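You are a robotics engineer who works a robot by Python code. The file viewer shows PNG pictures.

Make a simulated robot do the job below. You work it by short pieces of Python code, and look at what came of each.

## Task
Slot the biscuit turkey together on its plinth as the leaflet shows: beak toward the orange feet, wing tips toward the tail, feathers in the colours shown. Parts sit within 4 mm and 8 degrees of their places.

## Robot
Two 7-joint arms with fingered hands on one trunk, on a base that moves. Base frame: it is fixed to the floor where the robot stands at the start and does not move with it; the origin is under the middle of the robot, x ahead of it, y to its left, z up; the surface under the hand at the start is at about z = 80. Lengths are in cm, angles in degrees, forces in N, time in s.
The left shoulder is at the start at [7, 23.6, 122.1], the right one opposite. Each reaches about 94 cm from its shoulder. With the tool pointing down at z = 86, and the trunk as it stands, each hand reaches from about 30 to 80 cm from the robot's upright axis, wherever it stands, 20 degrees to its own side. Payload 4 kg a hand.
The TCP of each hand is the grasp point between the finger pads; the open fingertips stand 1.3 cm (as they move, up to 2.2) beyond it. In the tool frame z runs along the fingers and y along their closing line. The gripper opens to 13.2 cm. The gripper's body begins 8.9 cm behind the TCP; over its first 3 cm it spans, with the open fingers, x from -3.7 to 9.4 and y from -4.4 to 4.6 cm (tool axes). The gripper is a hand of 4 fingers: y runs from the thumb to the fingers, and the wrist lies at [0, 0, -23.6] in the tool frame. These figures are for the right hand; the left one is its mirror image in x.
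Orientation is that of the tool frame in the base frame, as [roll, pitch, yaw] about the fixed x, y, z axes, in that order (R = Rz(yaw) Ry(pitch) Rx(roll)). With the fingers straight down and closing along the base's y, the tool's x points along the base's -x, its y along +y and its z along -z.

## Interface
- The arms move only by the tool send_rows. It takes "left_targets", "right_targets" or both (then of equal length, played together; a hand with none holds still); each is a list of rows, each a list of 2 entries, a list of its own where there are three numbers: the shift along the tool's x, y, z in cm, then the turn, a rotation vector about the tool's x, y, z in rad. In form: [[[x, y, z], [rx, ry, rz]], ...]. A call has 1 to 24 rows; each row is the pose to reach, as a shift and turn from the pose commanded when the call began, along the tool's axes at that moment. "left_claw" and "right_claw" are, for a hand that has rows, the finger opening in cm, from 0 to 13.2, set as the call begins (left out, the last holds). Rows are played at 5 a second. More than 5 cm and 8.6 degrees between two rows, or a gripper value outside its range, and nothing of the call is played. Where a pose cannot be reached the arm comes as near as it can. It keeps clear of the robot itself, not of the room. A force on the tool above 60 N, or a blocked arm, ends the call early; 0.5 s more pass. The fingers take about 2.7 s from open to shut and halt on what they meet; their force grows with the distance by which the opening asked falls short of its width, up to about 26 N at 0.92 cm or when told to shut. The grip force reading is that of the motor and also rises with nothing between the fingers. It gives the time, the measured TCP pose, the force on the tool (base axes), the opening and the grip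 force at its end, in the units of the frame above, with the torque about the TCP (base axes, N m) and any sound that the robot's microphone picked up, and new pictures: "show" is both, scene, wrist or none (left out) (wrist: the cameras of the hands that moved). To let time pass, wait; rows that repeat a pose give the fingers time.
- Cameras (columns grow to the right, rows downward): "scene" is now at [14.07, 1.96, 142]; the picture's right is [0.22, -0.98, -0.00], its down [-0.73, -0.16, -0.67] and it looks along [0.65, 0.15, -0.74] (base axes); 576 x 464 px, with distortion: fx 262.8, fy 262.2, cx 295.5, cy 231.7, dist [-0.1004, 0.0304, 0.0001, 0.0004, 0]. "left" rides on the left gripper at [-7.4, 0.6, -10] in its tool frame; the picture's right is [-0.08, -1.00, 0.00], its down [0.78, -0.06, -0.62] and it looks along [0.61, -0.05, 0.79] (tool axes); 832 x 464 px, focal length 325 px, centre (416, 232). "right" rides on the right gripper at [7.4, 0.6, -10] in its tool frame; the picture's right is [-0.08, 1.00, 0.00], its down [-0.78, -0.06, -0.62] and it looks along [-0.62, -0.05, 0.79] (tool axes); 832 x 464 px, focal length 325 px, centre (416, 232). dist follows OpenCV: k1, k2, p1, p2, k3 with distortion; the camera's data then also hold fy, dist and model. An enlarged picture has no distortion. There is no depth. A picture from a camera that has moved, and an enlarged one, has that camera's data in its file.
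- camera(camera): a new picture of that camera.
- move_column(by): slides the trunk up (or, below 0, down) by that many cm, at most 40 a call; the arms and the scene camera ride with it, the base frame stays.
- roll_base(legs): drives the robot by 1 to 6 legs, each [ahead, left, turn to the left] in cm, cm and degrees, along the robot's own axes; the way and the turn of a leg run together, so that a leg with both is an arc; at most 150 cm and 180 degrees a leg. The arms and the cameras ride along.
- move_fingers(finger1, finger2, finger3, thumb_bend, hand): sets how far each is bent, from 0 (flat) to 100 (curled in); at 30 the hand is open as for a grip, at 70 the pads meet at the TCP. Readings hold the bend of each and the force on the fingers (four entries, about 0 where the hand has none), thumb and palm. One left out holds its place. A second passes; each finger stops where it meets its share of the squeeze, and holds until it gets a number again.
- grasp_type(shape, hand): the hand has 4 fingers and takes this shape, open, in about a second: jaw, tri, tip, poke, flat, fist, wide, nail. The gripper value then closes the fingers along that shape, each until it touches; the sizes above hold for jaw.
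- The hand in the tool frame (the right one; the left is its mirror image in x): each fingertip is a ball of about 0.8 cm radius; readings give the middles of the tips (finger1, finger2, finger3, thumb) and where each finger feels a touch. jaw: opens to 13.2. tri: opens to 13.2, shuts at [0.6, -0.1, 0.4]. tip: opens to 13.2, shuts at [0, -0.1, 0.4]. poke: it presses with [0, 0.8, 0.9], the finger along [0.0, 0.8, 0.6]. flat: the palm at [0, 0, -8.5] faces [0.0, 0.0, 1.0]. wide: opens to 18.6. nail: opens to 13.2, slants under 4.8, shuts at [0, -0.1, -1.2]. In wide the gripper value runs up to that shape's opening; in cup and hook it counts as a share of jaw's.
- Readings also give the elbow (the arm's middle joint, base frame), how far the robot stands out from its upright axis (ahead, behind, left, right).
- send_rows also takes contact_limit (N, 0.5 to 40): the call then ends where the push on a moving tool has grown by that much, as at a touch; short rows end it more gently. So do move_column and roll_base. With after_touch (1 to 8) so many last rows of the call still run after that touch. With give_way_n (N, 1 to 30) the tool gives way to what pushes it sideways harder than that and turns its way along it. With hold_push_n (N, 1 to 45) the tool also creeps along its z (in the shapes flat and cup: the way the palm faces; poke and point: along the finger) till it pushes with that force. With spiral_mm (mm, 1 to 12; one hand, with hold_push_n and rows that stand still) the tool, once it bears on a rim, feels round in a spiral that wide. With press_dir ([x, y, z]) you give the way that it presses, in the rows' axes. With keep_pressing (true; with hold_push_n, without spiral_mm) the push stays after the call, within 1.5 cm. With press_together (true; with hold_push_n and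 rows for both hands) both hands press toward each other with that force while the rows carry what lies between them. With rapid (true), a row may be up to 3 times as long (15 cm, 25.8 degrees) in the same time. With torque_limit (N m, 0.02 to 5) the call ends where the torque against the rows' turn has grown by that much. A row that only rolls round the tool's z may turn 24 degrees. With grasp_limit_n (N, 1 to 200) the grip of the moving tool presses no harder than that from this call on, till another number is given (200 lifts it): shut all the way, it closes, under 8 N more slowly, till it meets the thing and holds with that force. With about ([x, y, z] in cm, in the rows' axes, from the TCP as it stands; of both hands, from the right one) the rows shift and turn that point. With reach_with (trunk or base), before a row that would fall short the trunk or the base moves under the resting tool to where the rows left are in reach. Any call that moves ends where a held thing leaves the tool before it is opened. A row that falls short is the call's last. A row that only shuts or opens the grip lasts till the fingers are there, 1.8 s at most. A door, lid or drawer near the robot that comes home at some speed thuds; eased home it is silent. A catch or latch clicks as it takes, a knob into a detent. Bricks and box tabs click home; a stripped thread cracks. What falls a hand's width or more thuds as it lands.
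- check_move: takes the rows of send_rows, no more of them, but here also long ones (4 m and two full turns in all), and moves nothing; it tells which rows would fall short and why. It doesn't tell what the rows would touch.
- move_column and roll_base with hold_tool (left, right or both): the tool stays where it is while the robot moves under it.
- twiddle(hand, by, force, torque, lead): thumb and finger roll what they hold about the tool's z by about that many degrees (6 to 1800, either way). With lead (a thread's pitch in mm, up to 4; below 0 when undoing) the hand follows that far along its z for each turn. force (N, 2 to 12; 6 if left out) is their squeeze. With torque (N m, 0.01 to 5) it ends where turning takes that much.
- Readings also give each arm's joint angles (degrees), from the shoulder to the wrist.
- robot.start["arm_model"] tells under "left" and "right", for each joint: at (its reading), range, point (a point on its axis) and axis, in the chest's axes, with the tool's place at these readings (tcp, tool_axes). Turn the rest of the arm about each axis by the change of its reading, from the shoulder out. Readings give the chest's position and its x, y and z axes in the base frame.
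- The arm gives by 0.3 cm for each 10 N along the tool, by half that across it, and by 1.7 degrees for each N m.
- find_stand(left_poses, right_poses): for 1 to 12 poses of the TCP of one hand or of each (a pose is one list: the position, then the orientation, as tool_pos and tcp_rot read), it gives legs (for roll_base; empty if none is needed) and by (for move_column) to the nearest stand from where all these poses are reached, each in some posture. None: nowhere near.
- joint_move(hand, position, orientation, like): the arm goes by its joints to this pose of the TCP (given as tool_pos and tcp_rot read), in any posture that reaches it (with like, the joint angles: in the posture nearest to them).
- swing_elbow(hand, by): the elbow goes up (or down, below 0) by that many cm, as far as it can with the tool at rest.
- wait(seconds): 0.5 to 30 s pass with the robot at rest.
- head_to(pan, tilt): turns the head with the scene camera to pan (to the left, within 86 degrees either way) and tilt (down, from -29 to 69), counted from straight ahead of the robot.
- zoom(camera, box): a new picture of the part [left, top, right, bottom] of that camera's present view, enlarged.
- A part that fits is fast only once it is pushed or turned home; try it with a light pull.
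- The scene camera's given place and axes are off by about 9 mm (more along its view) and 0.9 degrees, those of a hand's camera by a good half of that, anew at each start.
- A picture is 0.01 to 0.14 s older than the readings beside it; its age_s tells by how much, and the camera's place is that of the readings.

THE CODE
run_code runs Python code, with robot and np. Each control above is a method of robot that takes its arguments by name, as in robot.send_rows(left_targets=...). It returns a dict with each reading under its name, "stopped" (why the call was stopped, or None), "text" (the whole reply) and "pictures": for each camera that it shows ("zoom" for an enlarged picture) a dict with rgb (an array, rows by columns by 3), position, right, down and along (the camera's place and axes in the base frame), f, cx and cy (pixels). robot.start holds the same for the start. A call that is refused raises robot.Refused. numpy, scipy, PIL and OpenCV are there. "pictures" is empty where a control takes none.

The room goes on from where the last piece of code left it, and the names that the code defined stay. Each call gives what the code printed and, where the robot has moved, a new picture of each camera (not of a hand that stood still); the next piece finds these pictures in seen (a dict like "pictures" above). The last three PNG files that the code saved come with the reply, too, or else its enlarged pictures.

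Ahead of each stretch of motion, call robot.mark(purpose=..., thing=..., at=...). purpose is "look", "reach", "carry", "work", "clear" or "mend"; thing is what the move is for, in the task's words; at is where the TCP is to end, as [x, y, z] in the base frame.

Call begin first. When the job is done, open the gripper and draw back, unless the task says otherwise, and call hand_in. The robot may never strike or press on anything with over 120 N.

Request:
begin()

```text
The code runs in /workdir/runs/start0.
t: 0.0
left_tool_pos: [43.13, 22.26, 110.89]
left_tcp_rot: [-180.0, -0.2, 179.9]
left_contact_force: [-0.2, 0.5, 0.6]
left_ft_torque: [-0.01, 0.0, 0.01]
left_gripper_width: 13.16
left_grip_force: 0.0
left_shape: jaw
left_bend: [30.0, 30.0, 30.0, 30.0]
left_finger forces: [0.0, 0.0, 0.0, 0.1, 0.0, 0.1]
left_fingertips: [[-2.3, 7.41, 0.47], [0.01, 7.4, 0.48], [2.26, 7.5, 0.5], [-0.04, -7.61, 0.34]]
left_joint angles: [139.8, 44.4, -113.9, 121.1, -83.7, 35.7, -108.6]
left_elbow: [25.52, 45.79, 141.73]
right_tool_pos: [56.81, -22.21, 105.96]
right_tcp_rot: [-180.0, -0.2, -180.0]
right_contact_force: [0.3, -0.3, -0.6]
right_ft_torque: [0.01, 0.01, 0.0]
right_gripper_width: 13.17
right_grip_force: 0.0
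right_shape: jaw
right_bend: [30.0, 30.0, 30.0, 30.0]
right_finger forces: [0.0, 0.0, 0.0, 0.0, 0.0, 0.0]
right_fingertips: [[2.34, 7.38, 0.54], [0.01, 7.42, 0.46], [-2.3, 7.36, 0.46], [0.02, -7.46, 0.43]]
right_joint angles: [123.5, 32.5, -115.6, 90.4, -83.7, 27.6, 53.1]
right_elbow: [33.45, -39.74, 137.83]
trunk travel left (down, up): [-70.0, 24.0]
robot x, y, heading: [0.06, -0.13, -0.1]
stands out: [62.3, 28.8, 53.5, 48.0]
chest position: [0.48, -0.04, 122.06]
chest axes: [[1.0, 0.0, -0.0035], [0.0, 1.0, -0.0002], [0.0035, 0.0002, 1.0]]
head pan, tilt: [12.7, 47.8]
at 0 s; pictures: scene, right, left
```

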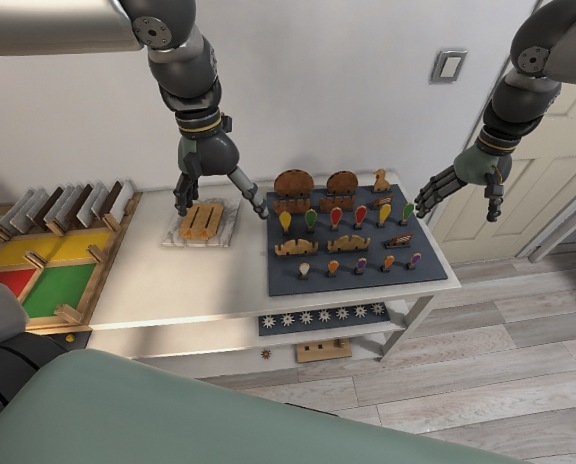

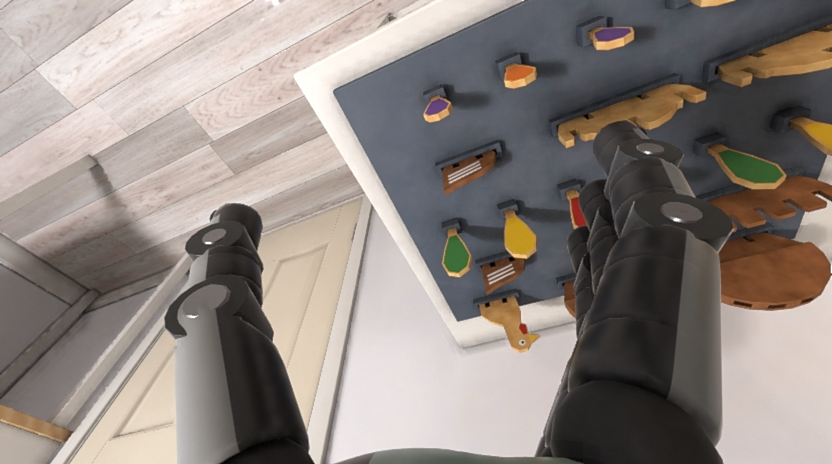

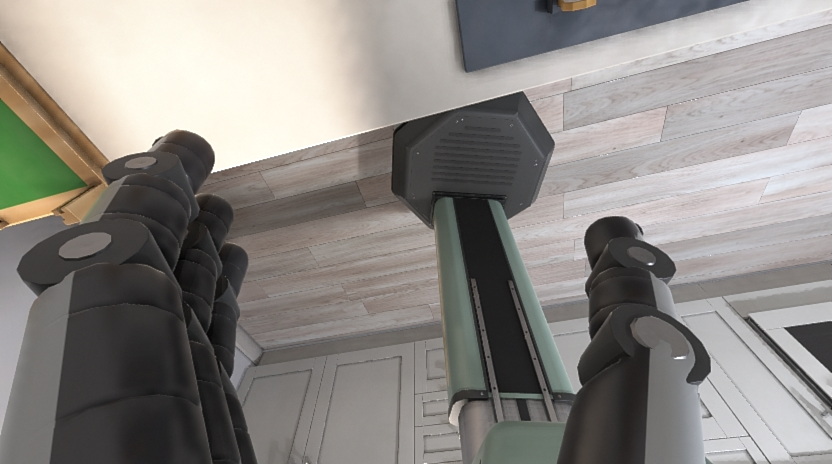

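```python
import numpy as np
from PIL import Image
print(robot.start.keys())
print(robot.start['arm_model'])
for k,v in robot.start['pictures'].items():
    print(k,{a:b for a,b in v.items() if a!='rgb'})
z=robot.zoom(camera='scene',box=[255,150,455,305])
z=robot.zoom(camera='scene',box=[150,180,260,265])
print({a:b for a,b in z['pictures']['zoom'].items() if a!='rgb'}, z['pictures']['zoom']['rgb'].shape)
```

```text
dict_keys(['stopped', 'text', 't', 'left_tool_pos', 'left_tcp_rot', 'left_contact_force', 'left_ft_torque', 'left_gripper_width', 'left_grip_force', 'left_shape', 'left_bend', 'left_finger forces', 'left_fingertips', 'left_joint angles', 'left_elbow', 'right_tool_pos', 'right_tcp_rot', 'right_contact_force', 'right_ft_torque', 'right_gripper_width', 'right_grip_force', 'right_shape', 'right_bend', 'right_finger forces', 'right_fingertips', 'right_joint angles', 'right_elbow', 'trunk travel left (down, up)', 'robot x, y, heading', 'stands out', 'chest position', 'chest axes', 'head pan, tilt', 'pictures', 'arm_model'])
{'left': {'at': [139.77, 44.36, -113.86, 121.12, -83.72, 35.68, -108.64], 'range': [[-66.0, 170.0], [-23.0, 147.0], [-147.0, 147.0], [2.0, 144.0], [-84.0, 84.0], [-115.0, 115.0], [-172.0, 172.0]], 'point': [[6.57, 16.2, 0.05], [6.57, 23.53, 0.06], [11.37, 30.81, 5.76], [24.81, 45.76, 19.8], [37.85, 20.77, 19.21], [42.22, 22.23, 12.86], [42.25, 22.23, 7.36]], 'axis': [[0.0, -1.0, -0.0002], [-0.7657, -0.0001, 0.6431], [-0.4598, -0.699, -0.5476], [0.5184, 0.2893, -0.8047], [-0.7663, -0.2604, -0.5874], [-0.3205, 0.9473, -0.0019], [-0.0054, 0.0001, 1.0]], 'slides': [False, False, False, False, False, False, False], 'tcp': [42.35, 22.23, -10.77], 'tool_axes': [[-1.0, -0.0009, -0.0054], [-0.0009, 1.0, -0.0001], [0.0054, -0.0001, -1.0]]}, 'right': {'at':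 [123.51, 32.46, -115.58, 90.36, -83.72, 27.61, 53.13], 'range': [[-66.0, 170.0], [-23.0, 147.0], [-147.0, 147.0], [2.0, 144.0], [-84.0, 84.0], [-115.0, 115.0], [-172.0, 172.0]], 'point': [[6.57, -16.25, 0.05], [6.57, -23.57, 0.05], [13.89, -29.17, 4.93], [32.97, -39.83, 16.03], [53.06, -20.09, 14.88], [56.01, -22.27, 7.95], [56.04, -22.27, 2.45]], 'axis': [[0.0, -1.0, -0.0002], [0.555, 0.0002, -0.8318], [0.7019, -0.5368, 0.4682], [-0.3079, 0.3641, 0.879], [0.7059, -0.5321, 0.4676], [0.6005, 0.7996, 0.0034], [0.0058, -0.0001, -1.0]], 'slides': [False, False, False, False, False, False, False], 'tcp': [56.15, -22.27, -15.69], 'tool_axes': [[-1.0, 0.0007, -0.0058], [0.0007, 1.0, -0.0001], [0.0058, -0.0001, -1.0]]}}
scene {'position': array([ 14.07,   1.96, 142.  ]), 'right': array([ 2.198e-01, -9.756e-01, -6.000e-04]), 'down': array([-0.7255, -0.163 , -0.6687]), 'along': array([ 0.6522,  0.1474, -0.7436]), 'f': 262.8, 'cx': 295.5, 'cy': 231.7, 'fy': 262.2, 'dist': array([-1.004e-01,  3.040e-02,  1.000e-04,  4.000e-04,  0.000e+00]), 'model': 'radial', 'age_s': 0.049}
right {'position': array([ 49.6 , -21.59, 116.1 ]), 'right': array([ 7.900e-02,  9.968e-01, -3.000e-04]), 'down': array([ 0.7857, -0.0621,  0.6156]), 'along': array([ 0.6135, -0.0488, -0.7881]), 'f': 324.8, 'cx': 416.0, 'cy': 232.0, 'age_s': 0.051}
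left {'position': array([ 50.56,  22.96, 121.06]), 'right': array([ 7.71e-02, -9.97e-01,  3.00e-04]), 'down': array([-0.7845, -0.0605,  0.6172]), 'along': array([-0.6154, -0.0478, -0.7868]), 'f': 324.8, 'cx': 416.0, 'cy': 232.0, 'age_s': 0.04}
{'position': array([ 14.07,   1.96, 142.  ]), 'right': array([ 2.198e-01, -9.756e-01, -6.000e-04]), 'down': array([-0.7255, -0.163 , -0.6687]), 'along': array([ 0.6522,  0.1474, -0.7436]), 'f': 1316.0, 'cx': 754.1, 'cy': 278.2, 'age_s': 0.049} (461, 576, 3)
at 0 s; pictures: 002_zoom.png, 003_zoom.png
```

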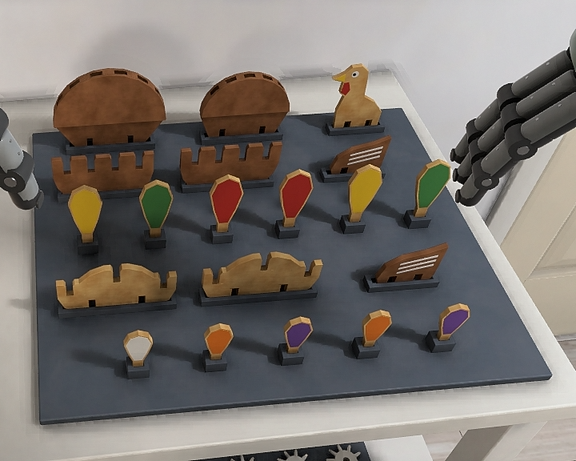

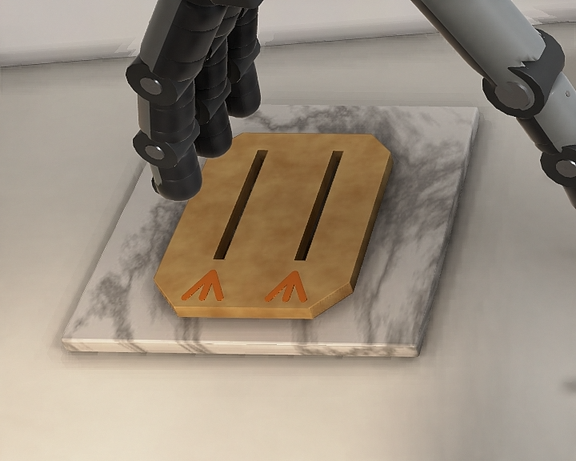

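```python
z=robot.zoom(camera='scene',box=[0,0,288,232])
z=robot.zoom(camera='scene',box=[0,150,288,382])
z=robot.zoom(camera='scene',box=[220,230,460,424])
```

```text
at 0 s; pictures: 004_zoom.png, 005_zoom.png, 006_zoom.png
```

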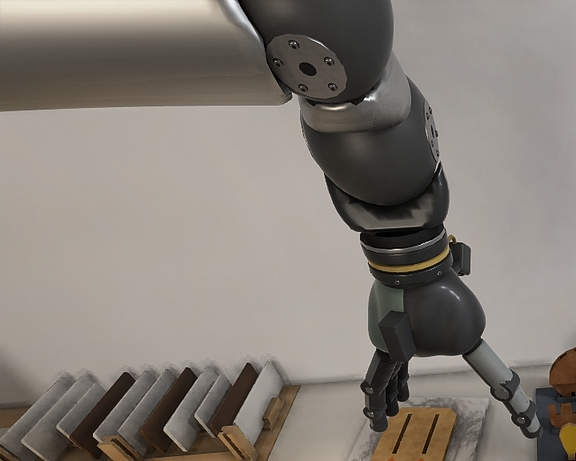

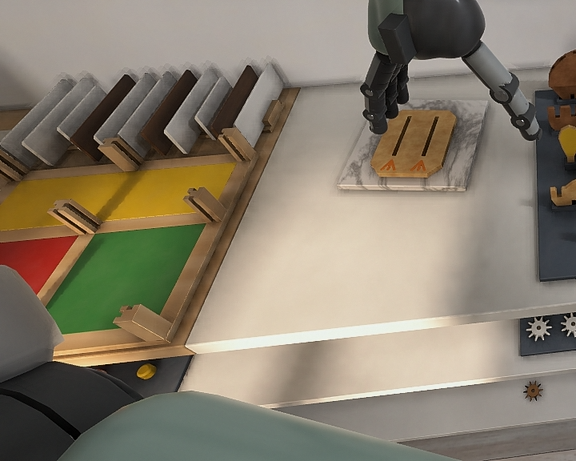

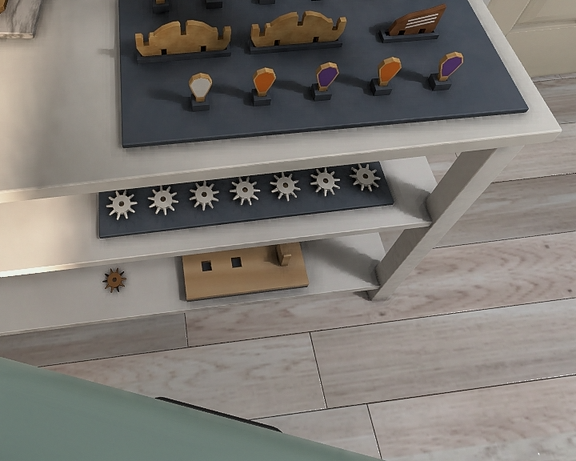

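```python
robot.mark(purpose='look',thing='leaflet',at=[43.13,22.26,110.89])
r=robot.head_to(pan=5,tilt=15)
print(r['text'])
```

```text
t: 1.4
left_tool_pos: [43.16, 22.26, 110.92]
left_tcp_rot: [-180.0, -0.2, 179.9]
left_contact_force: [-0.4, 0.1, 0.0]
left_ft_torque: [0.02, 0.01, -0.01]
left_gripper_width: 13.16
left_grip_force: 0.0
left_shape: jaw
left_bend: [30.0, 30.0, 30.0, 30.0]
left_finger forces: [0.0, 0.0, 0.0, 0.0, 0.0, 0.0]
left_fingertips: [[-2.3, 7.41, 0.47], [0.01, 7.4, 0.48], [2.26, 7.5, 0.5], [-0.04, -7.61, 0.34]]
left_joint angles: [139.8, 44.3, -113.9, 121.0, -83.8, 35.7, -108.8]
left_elbow: [25.29, 45.96, 142.1]
right_tool_pos: [56.84, -22.22, 105.98]
right_tcp_rot: [-180.0, -0.2, -180.0]
right_contact_force: [-0.3, 0.1, 0.2]
right_ft_torque: [0.01, -0.01, 0.01]
right_gripper_width: 13.17
right_grip_force: 0.0
right_shape: jaw
right_bend: [30.0, 30.0, 30.0, 30.0]
right_finger forces: [0.1, 0.0, 0.1, 0.1, 0.0, 0.1]
right_fingertips: [[2.34, 7.38, 0.54], [0.01, 7.42, 0.46], [-2.3, 7.36, 0.46], [0.02, -7.46, 0.43]]
right_joint angles: [123.5, 32.4, -115.6, 90.2, -83.8, 27.7, 53.0]
right_elbow: [33.45, -39.74, 137.83]
trunk travel left (down, up): [-70.0, 24.0]
robot x, y, heading: [0.06, -0.13, -0.1]
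stands out: [62.4, 28.8, 53.5, 48.0]
chest position: [0.48, -0.04, 122.06]
chest axes: [[1.0, 0.0, -0.0035], [0.0, 1.0, -0.0002], [0.0035, 0.0002, 1.0]]
head pan, tilt: [4.9, 14.9]
at 1 s; pictures: scene
```

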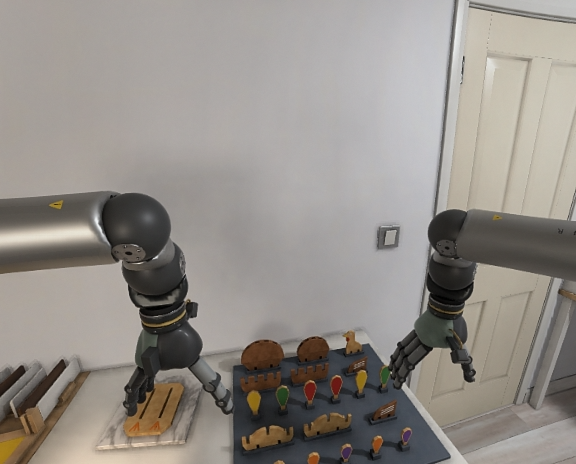

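```python
r=robot.head_to(pan=65,tilt=35)
print({a:b for a,b in r['pictures']['scene'].items() if a!='rgb'})
```

```text
{'position': array([  9.67,   9.  , 144.11]), 'right': array([ 0.9067, -0.4218, -0.0031]), 'down': array([-0.2453, -0.5213, -0.8174]), 'along': array([ 0.3432,  0.7418, -0.5761]), 'f': 262.8, 'cx': 295.5, 'cy': 231.7, 'fy': 262.2, 'dist': array([-1.004e-01,  3.040e-02,  1.000e-04,  4.000e-04,  0.000e+00]), 'model': 'radial', 'age_s': 0.042}
at 3 s; pictures: scene
```

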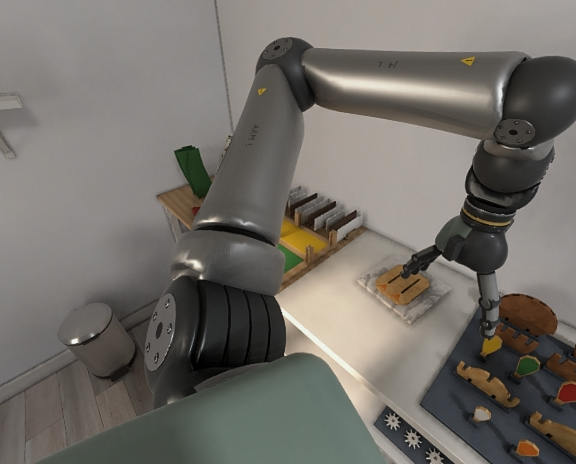

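```python
z=robot.zoom(camera='scene',box=[150,110,350,271])
z=robot.zoom(camera='scene',box=[376,150,576,311])
```

```text
at 3 s; pictures: 011_zoom.png, 012_zoom.png
```

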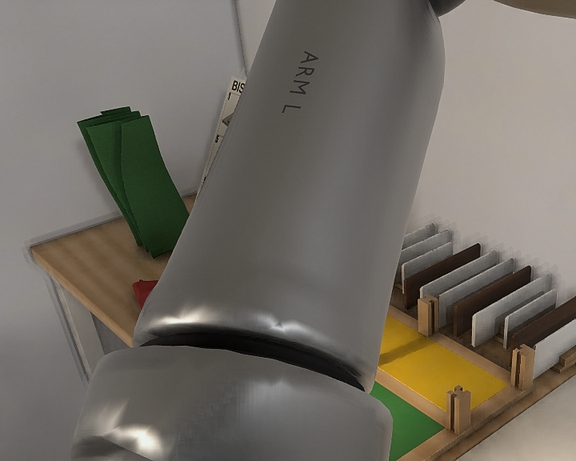

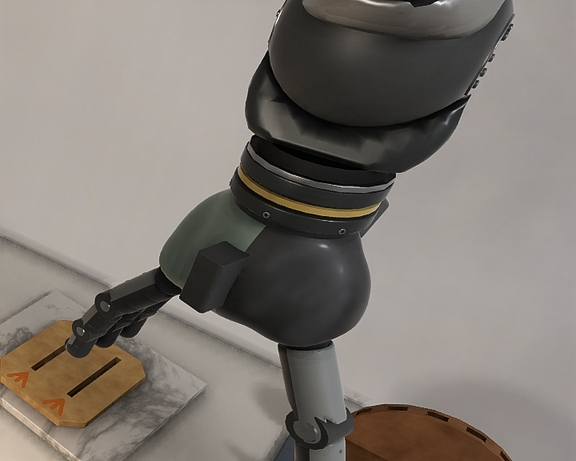

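```python
robot.mark(purpose='look',thing='leaflet',at=[43.13,22.26,110.89])
r=robot.swing_elbow(hand='left',by=-20)
print(r['text'])
```

```text
t: 3.5
left_tool_pos: [43.16, 22.26, 110.92]
left_tcp_rot: [-180.0, -0.2, 179.9]
left_contact_force: [-1.1, 0.1, 0.5]
left_ft_torque: [0.0, -0.01, 0.03]
left_gripper_width: 13.16
left_grip_force: 0.0
left_shape: jaw
left_bend: [30.0, 30.0, 30.0, 30.0]
left_finger forces: [0.1, 0.0, 0.1, 0.0, 0.0, 0.0]
left_fingertips: [[-2.3, 7.41, 0.47], [0.01, 7.4, 0.48], [2.26, 7.5, 0.5], [-0.04, -7.61, 0.34]]
left_joint angles: [139.8, 44.3, -113.9, 121.0, -83.8, 35.7, -108.8]
left_elbow: [25.29, 45.96, 142.1]
left hand out of reach, approached as far as the arm can: row 1
right_tool_pos: [56.84, -22.21, 105.98]
right_tcp_rot: [-180.0, -0.2, -180.0]
right_contact_force: [-0.7, -0.4, -0.6]
right_ft_torque: [-0.03, -0.03, 0.0]
right_gripper_width: 13.17
right_grip_force: 0.1
right_shape: jaw
right_bend: [30.0, 30.0, 30.0, 30.0]
right_finger forces: [0.0, 0.0, 0.0, 0.0, 0.1, 0.0]
right_fingertips: [[2.34, 7.38, 0.54], [0.01, 7.42, 0.46], [-2.3, 7.36, 0.46], [0.02, -7.46, 0.43]]
right_joint angles: [123.5, 32.4, -115.6, 90.2, -83.8, 27.7, 53.0]
right_elbow: [33.45, -39.74, 137.83]
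trunk travel left (down, up): [-70.0, 24.0]
robot x, y, heading: [0.06, -0.13, -0.1]
stands out: [62.4, 28.8, 53.5, 48.0]
chest position: [0.47, -0.04, 122.06]
chest axes: [[1.0, 0.0, -0.0035], [0.0, 1.0, -0.0002], [0.0035, 0.0002, 1.0]]
head pan, tilt: [65.1, 35.1]
at 4 s; pictures: scene
```

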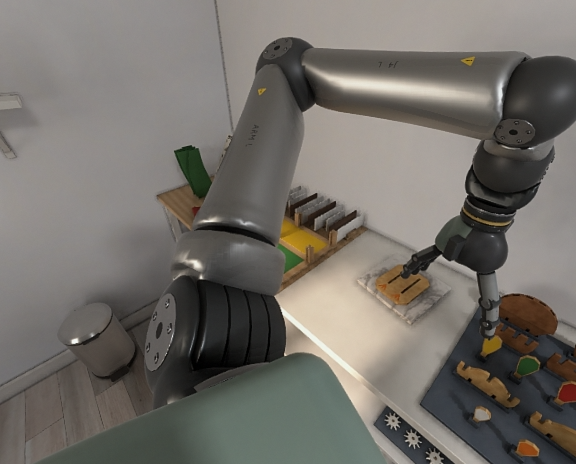

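```python
r=robot.head_to(pan=86,tilt=-5)
print({a:b for a,b in r['pictures']['scene'].items() if a!='rgb'})
```

```text
{'position': array([  6.24,  10.03, 151.41]), 'right': array([ 0.9974, -0.0721, -0.0034]), 'down': array([ 0.0029,  0.0873, -0.9962]), 'along': array([0.0721, 0.9936, 0.0873]), 'f': 262.8, 'cx': 295.5, 'cy': 231.7, 'fy': 262.2, 'dist': array([-1.004e-01,  3.040e-02,  1.000e-04,  4.000e-04,  0.000e+00]), 'model': 'radial', 'age_s': 0.037}
at 5 s; pictures: scene
```

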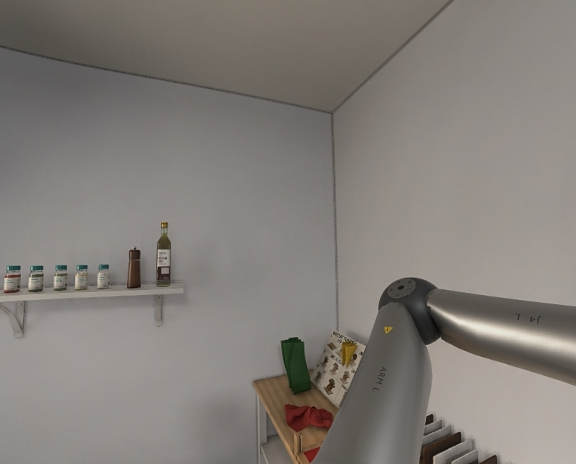

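```python
z=robot.zoom(camera='scene',box=[285,325,385,410])
Image.fromarray(z['pictures']['zoom']['rgb']).resize((1152,980),Image.LANCZOS).save('leaf.png')
```

```text
at 5 s; pictures: leaf.png
```

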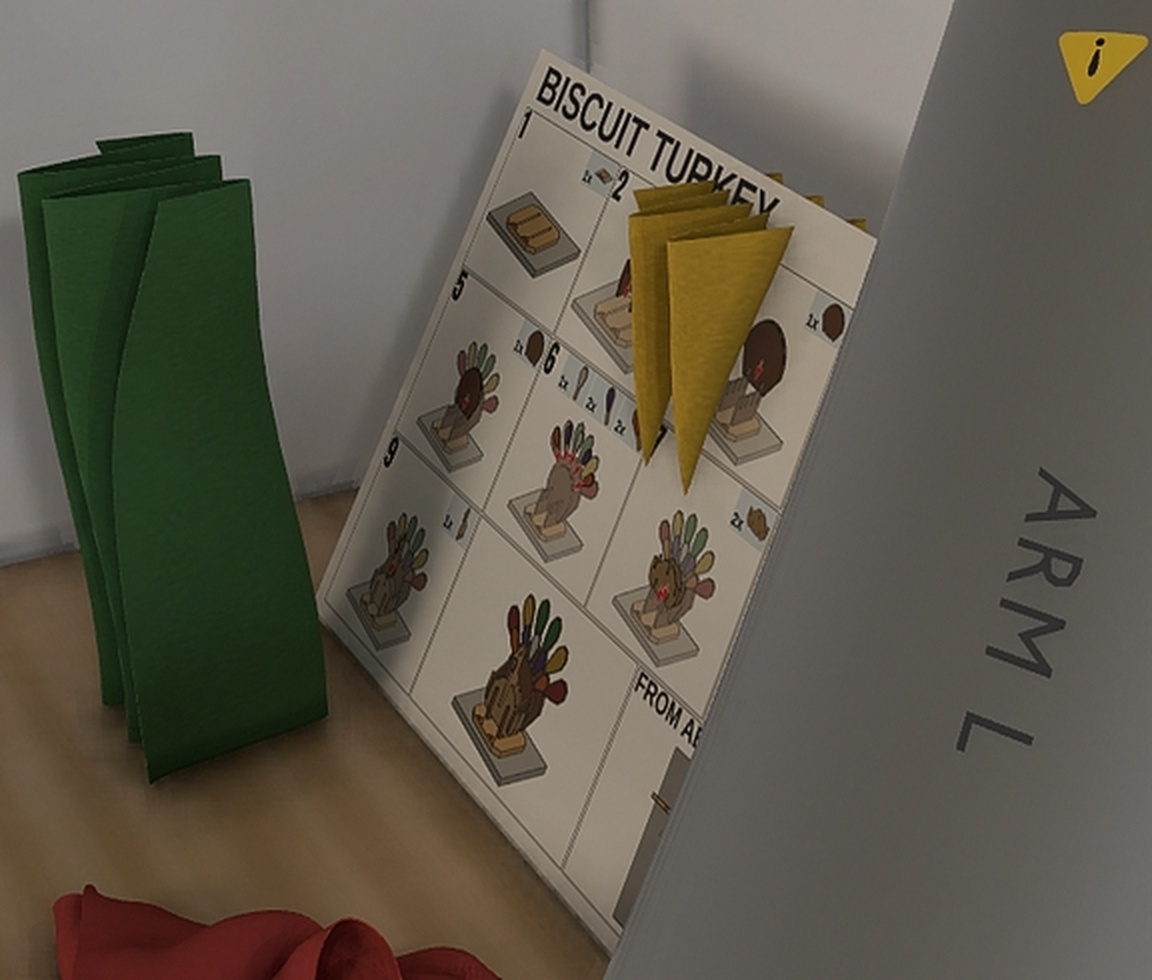

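```python
import cv2
from scipy.spatial.transform import Rotation as Rot
np.set_printoptions(precision=2,suppress=True,linewidth=150)
def ray(p,u,v):
    if 'dist' in p and p.get('dist') is not None:
        K=np.array([[p['f'],0,p['cx']],[0,p.get('fy',p['f']),p['cy']],[0,0,1]])
        x,y=cv2.undistortPoints(np.array([[[u,v]]],float),K,np.array(p['dist']))[0,0]
    else:
        x=(u-p['cx'])/p['f'];y=(v-p['cy'])/p['f']
    d=np.array(p['along'])+x*np.array(p['right'])+y*np.array(p['down'])
    return d/np.linalg.norm(d)
def onz(p,u,v,z):
    d=ray(p,u,v);o=np.array(p['position']);return o+d*(z-o[2])/d[2]
def proj(p,X):
    X=np.atleast_2d(X)-np.array(p['position'])
    c=np.stack([X@p['right'],X@p['down'],X@p['along']],1)
    if p.get('dist') is not None:
        K=np.array([[p['f'],0,p['cx']],[0,p.get('fy',p['f']),p['cy']],[0,0,1]])
        return cv2.projectPoints(c.reshape(-1,1,3),np.zeros(3),np.zeros(3),K,np.array(p['dist']))[0].reshape(-1,2)
    return np.stack([p['cx']+p['f']*c[:,0]/c[:,2],p['cy']+p['f']*c[:,1]/c[:,2]],1)
pz=z['pictures']['zoom'];print(pz['rgb'].shape)
s=pz['rgb'].shape[1]/1152; s2=pz['rgb'].shape[0]/980
for uv in [(318,610),(610,955),(150,783),(327,718)]:
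    print(onz(pz,uv[0]*s,uv[1]*s2,80))
p0=robot.start['pictures']['scene']
for n,uv in dict(tableFL=(89,326),tableFR=(461,286),tableBR=(394,169),tableBL=(141,191),matFL=(269,296),matFR=(447,279),matBR=(398,185),matBL=(266,192),plinth=(202,222)).items():
    print(n,onz(p0,*uv,80))
```

```text
(461, 576, 3)
[ 25.38 160.64  80.  ]
[ 34.55 130.41  80.  ]
[ 14.92 145.    80.  ]
[ 24.46 149.98  80.  ]
tableFL [25.78 58.02 80.  ]
tableFR [ 58.73 -34.88  80.  ]
tableBR [111.54 -17.85  80.  ]
tableBL [76.01 76.93 80.  ]
matFL [44.82 16.03 80.  ]
matFR [ 60.3  -31.23  80.  ]
matBR [100.81 -18.99  80.  ]
matBL [85.32 29.21 80.  ]
plinth [65.87 45.57 80.  ]
at 5 s; pictures: none, as the robot has not moved
```

```python
p3={'position': np.array([  9.67,   9.  , 144.11]), 'right': np.array([ 0.9067, -0.4218, -0.0031]), 'down': np.array([-0.2453, -0.5213, -0.8174]), 'along': np.array([ 0.3432,  0.7418, -0.5761]), 'f': 262.8, 'cx': 295.5, 'cy': 231.7, 'fy': 262.2, 'dist': np.array([-1.004e-01,  3.040e-02,  1.000e-04,  4.000e-04,  0.000e+00])}
th=np.radians(19.5);U=np.array([np.cos(th),np.sin(th),0]);V=np.array([-np.sin(th),np.cos(th),0])
def uv_(X): return np.array([X@U,X@V,X[2]])
for n,uv,zz in [('bin foot',(115,378),0),('wall foot',(0,400),0),('wall foot2',(60,370),0),('table corner',(157,196),80),('rack top',(357,210),90)]:
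    X=onz(p3,*uv,zz);print(n,X,uv_(X))
import inspect
print([m for m in dir(robot) if not m.startswith('_')])
```

```text
bin foot [-54.17 109.51   0.  ] [-14.51 121.31   0.  ]
wall foot [-108.55  121.77    0.  ] [-61.68 151.02   0.  ]
wall foot2 [-84.48 127.19   0.  ] [-37.18 148.1    0.  ]
table corner [ -6.32 154.56  80.  ] [ 45.64 147.8   80.  ]
rack top [71.04 81.95 90.  ] [94.32 53.54 90.  ]
['Refused', 'start']
at 5 s; pictures: none, as the robot has not moved
```

```python
robot.mark(purpose='look',thing='leaflet',at=[-10,112,111])
r=robot.roll_base(legs=[[-3,35,19.5],[8,34,28]])
print(r['stopped'],r['robot x, y, heading'])
r=robot.head_to(pan=8,tilt=30)
print(r['stopped'],r['robot x, y, heading'])
```

```text
None [-20.27, 67.21, 45.9]
None [-20.27, 67.2, 45.9]
at 12 s; pictures: scene, right, left
```

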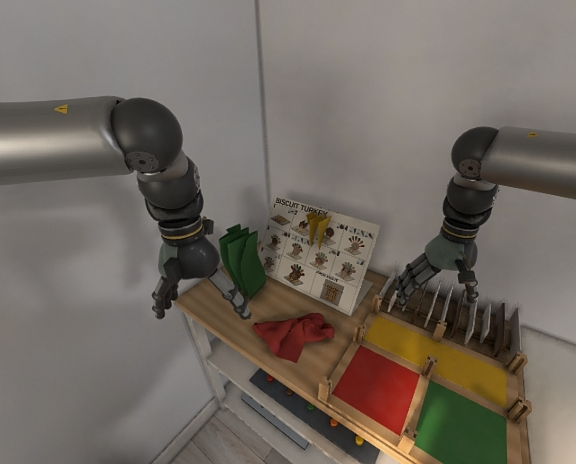

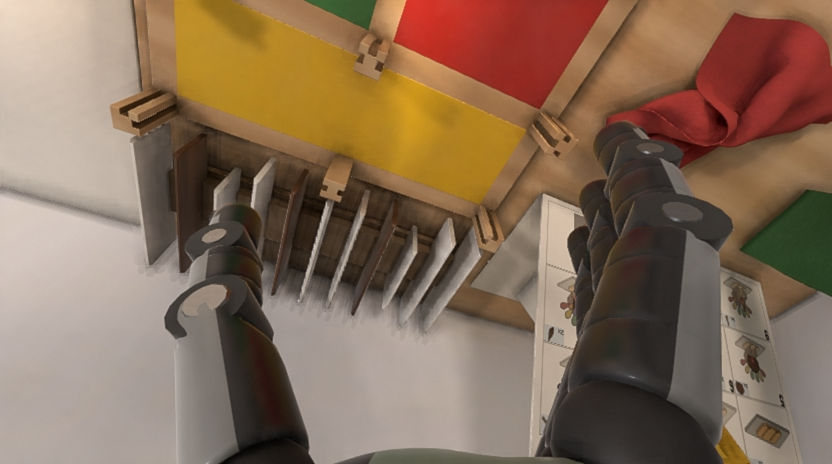

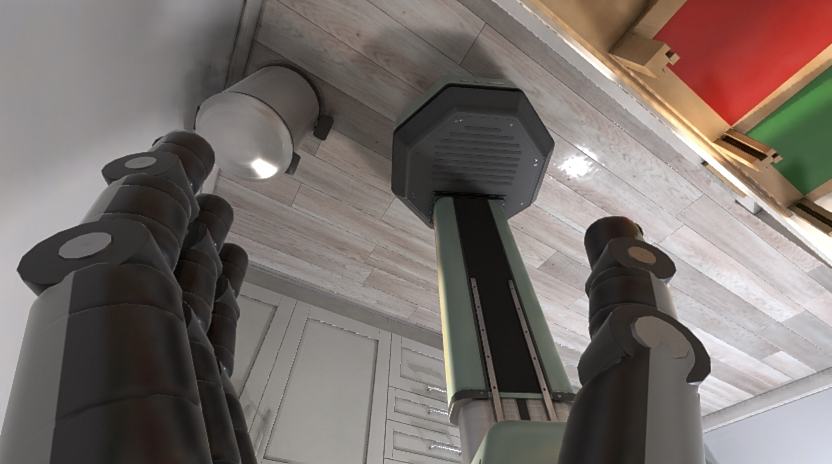

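```python
z=robot.zoom(camera='scene',box=[245,190,395,320])
pl=z['pictures']['zoom']
Image.fromarray(pl['rgb']).resize((1152,922),Image.LANCZOS).save('leaf.png')
print(pl['rgb'].shape,pl['f'],pl['cx'],pl['cy'])
```

```text
(461, 576, 3) 908.7 200.3 146.9
at 12 s; pictures: leaf.png
```

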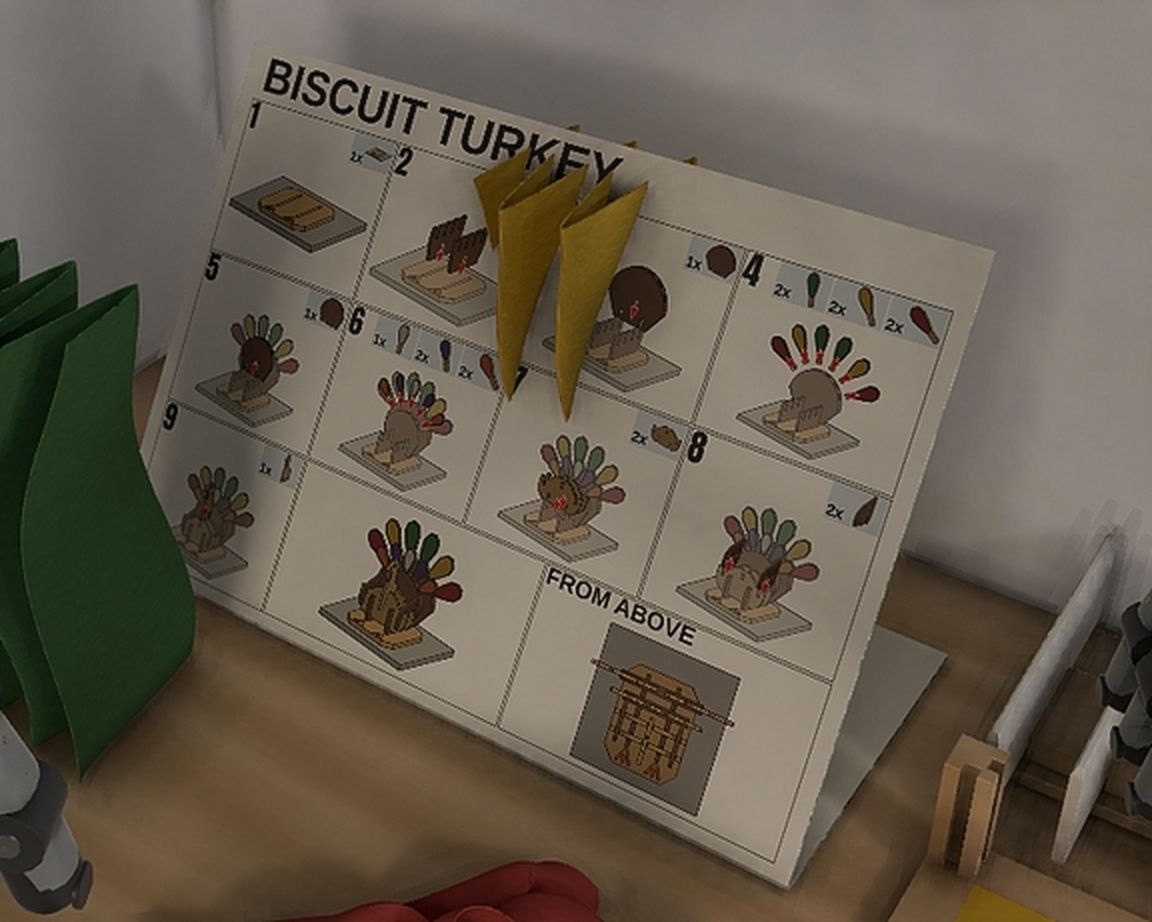

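```python
def zoomscene(box,cam='scene'):
    return robot.zoom(camera=cam,box=box)['pictures']['zoom']
# leaflet corners in pl (1152 scale)
c=np.array([[255,42],[995,250],[790,888],[113,548]])/2.0
def rect(p,W=2000,H=1500):
    pts=np.array([proj(p,np.array(pl['position'])+100*ray(pl,*q))[0] for q in c],np.float32)
    M=cv2.getPerspectiveTransform(pts,np.float32([[0,0],[W,0],[W,H],[0,H]]))
    im=cv2.warpPerspective(p['rgb'].astype(np.float32),M,(W,H),flags=cv2.INTER_CUBIC)
    m=cv2.warpPerspective(np.ones(p['rgb'].shape[:2],np.float32),M,(W,H))
    m=cv2.erode((m>0.99).astype(np.float32),np.ones((9,9)))
    return im,m
acc=0;ms=0
for l in [255,272,290,305]:
    for t in [195,215,235,250]:
        p=zoomscene([l,t,l+80,t+64])
        im,m=rect(p);acc=acc+im*m[...,None];ms=ms+m
L=np.clip(acc/np.maximum(ms,1e-3)[...,None]*1.45,0,255).astype(np.uint8)
Image.fromarray(L).save('L.png')
Image.fromarray(L[100:1050,0:1000]).save('L1.png')
Image.fromarray(L[100:1050,1000:]).save('L2.png')
Image.fromarray(L[950:,:]).save('L3.png')
```

```text
at 12 s; pictures: L1.png, L2.png, L3.png
```

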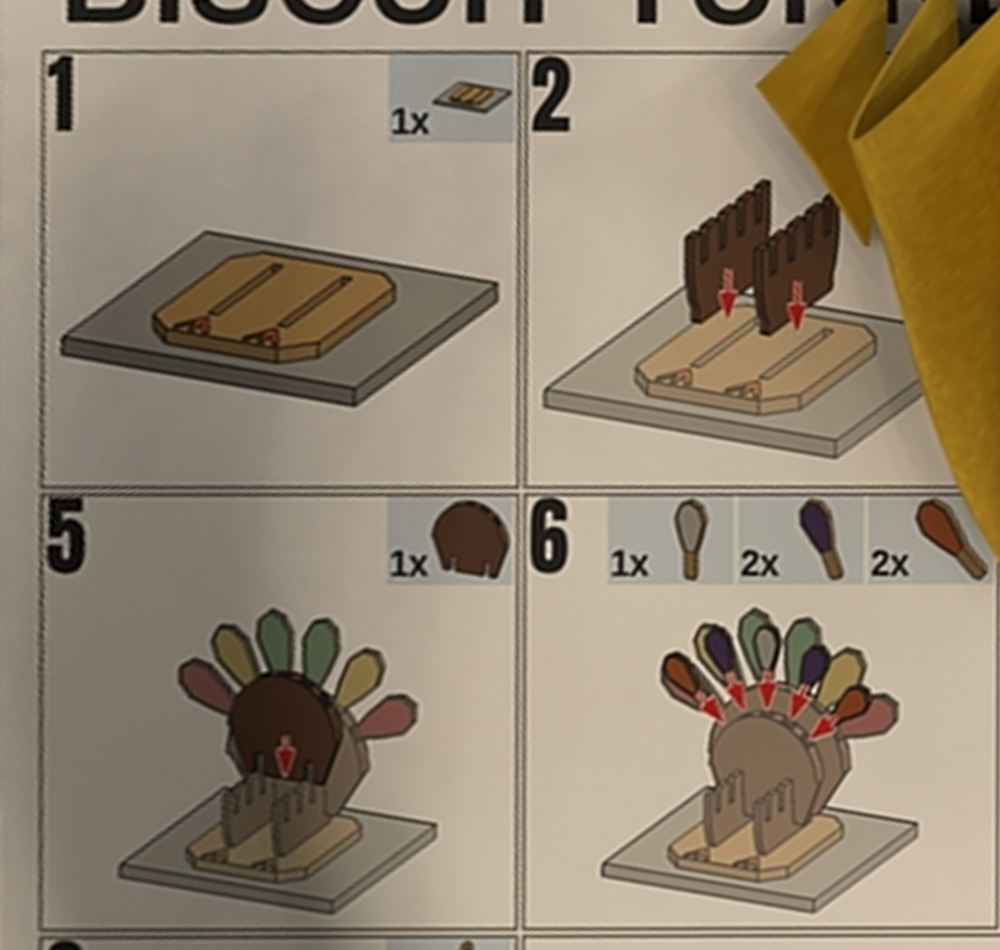

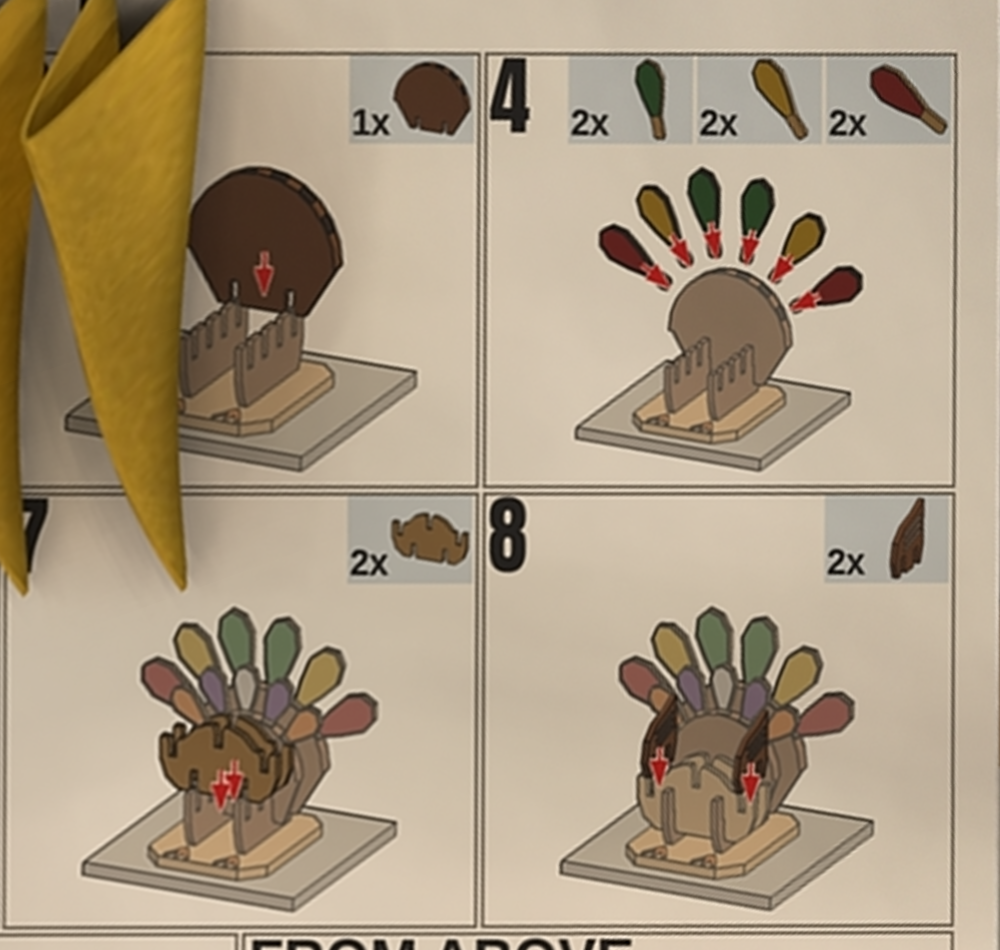

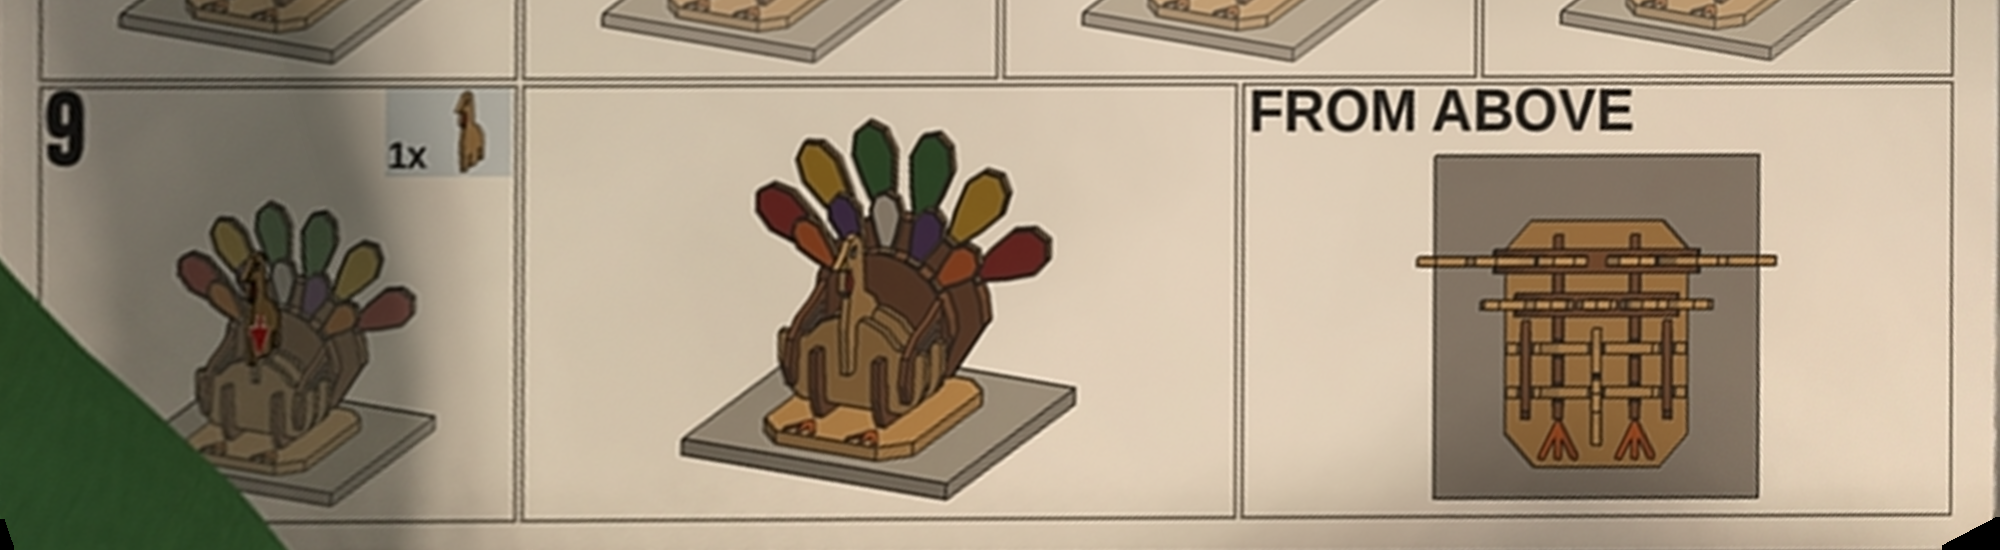

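```python
def crop(im,box,s,name):
    Image.fromarray(im[box[1]:box[3],box[0]:box[2]]).resize((int((box[2]-box[0])*s),int((box[3]-box[1])*s)),Image.LANCZOS).save(name)
crop(L,[1390,1080,1800,1470],2.6,'a.png')
crop(L,[660,1050,1100,1470],2.6,'b.png')
crop(L,[1500,580,1960,1030],2.4,'c.png')
```

```text
at 12 s; pictures: a.png, b.png, c.png
```

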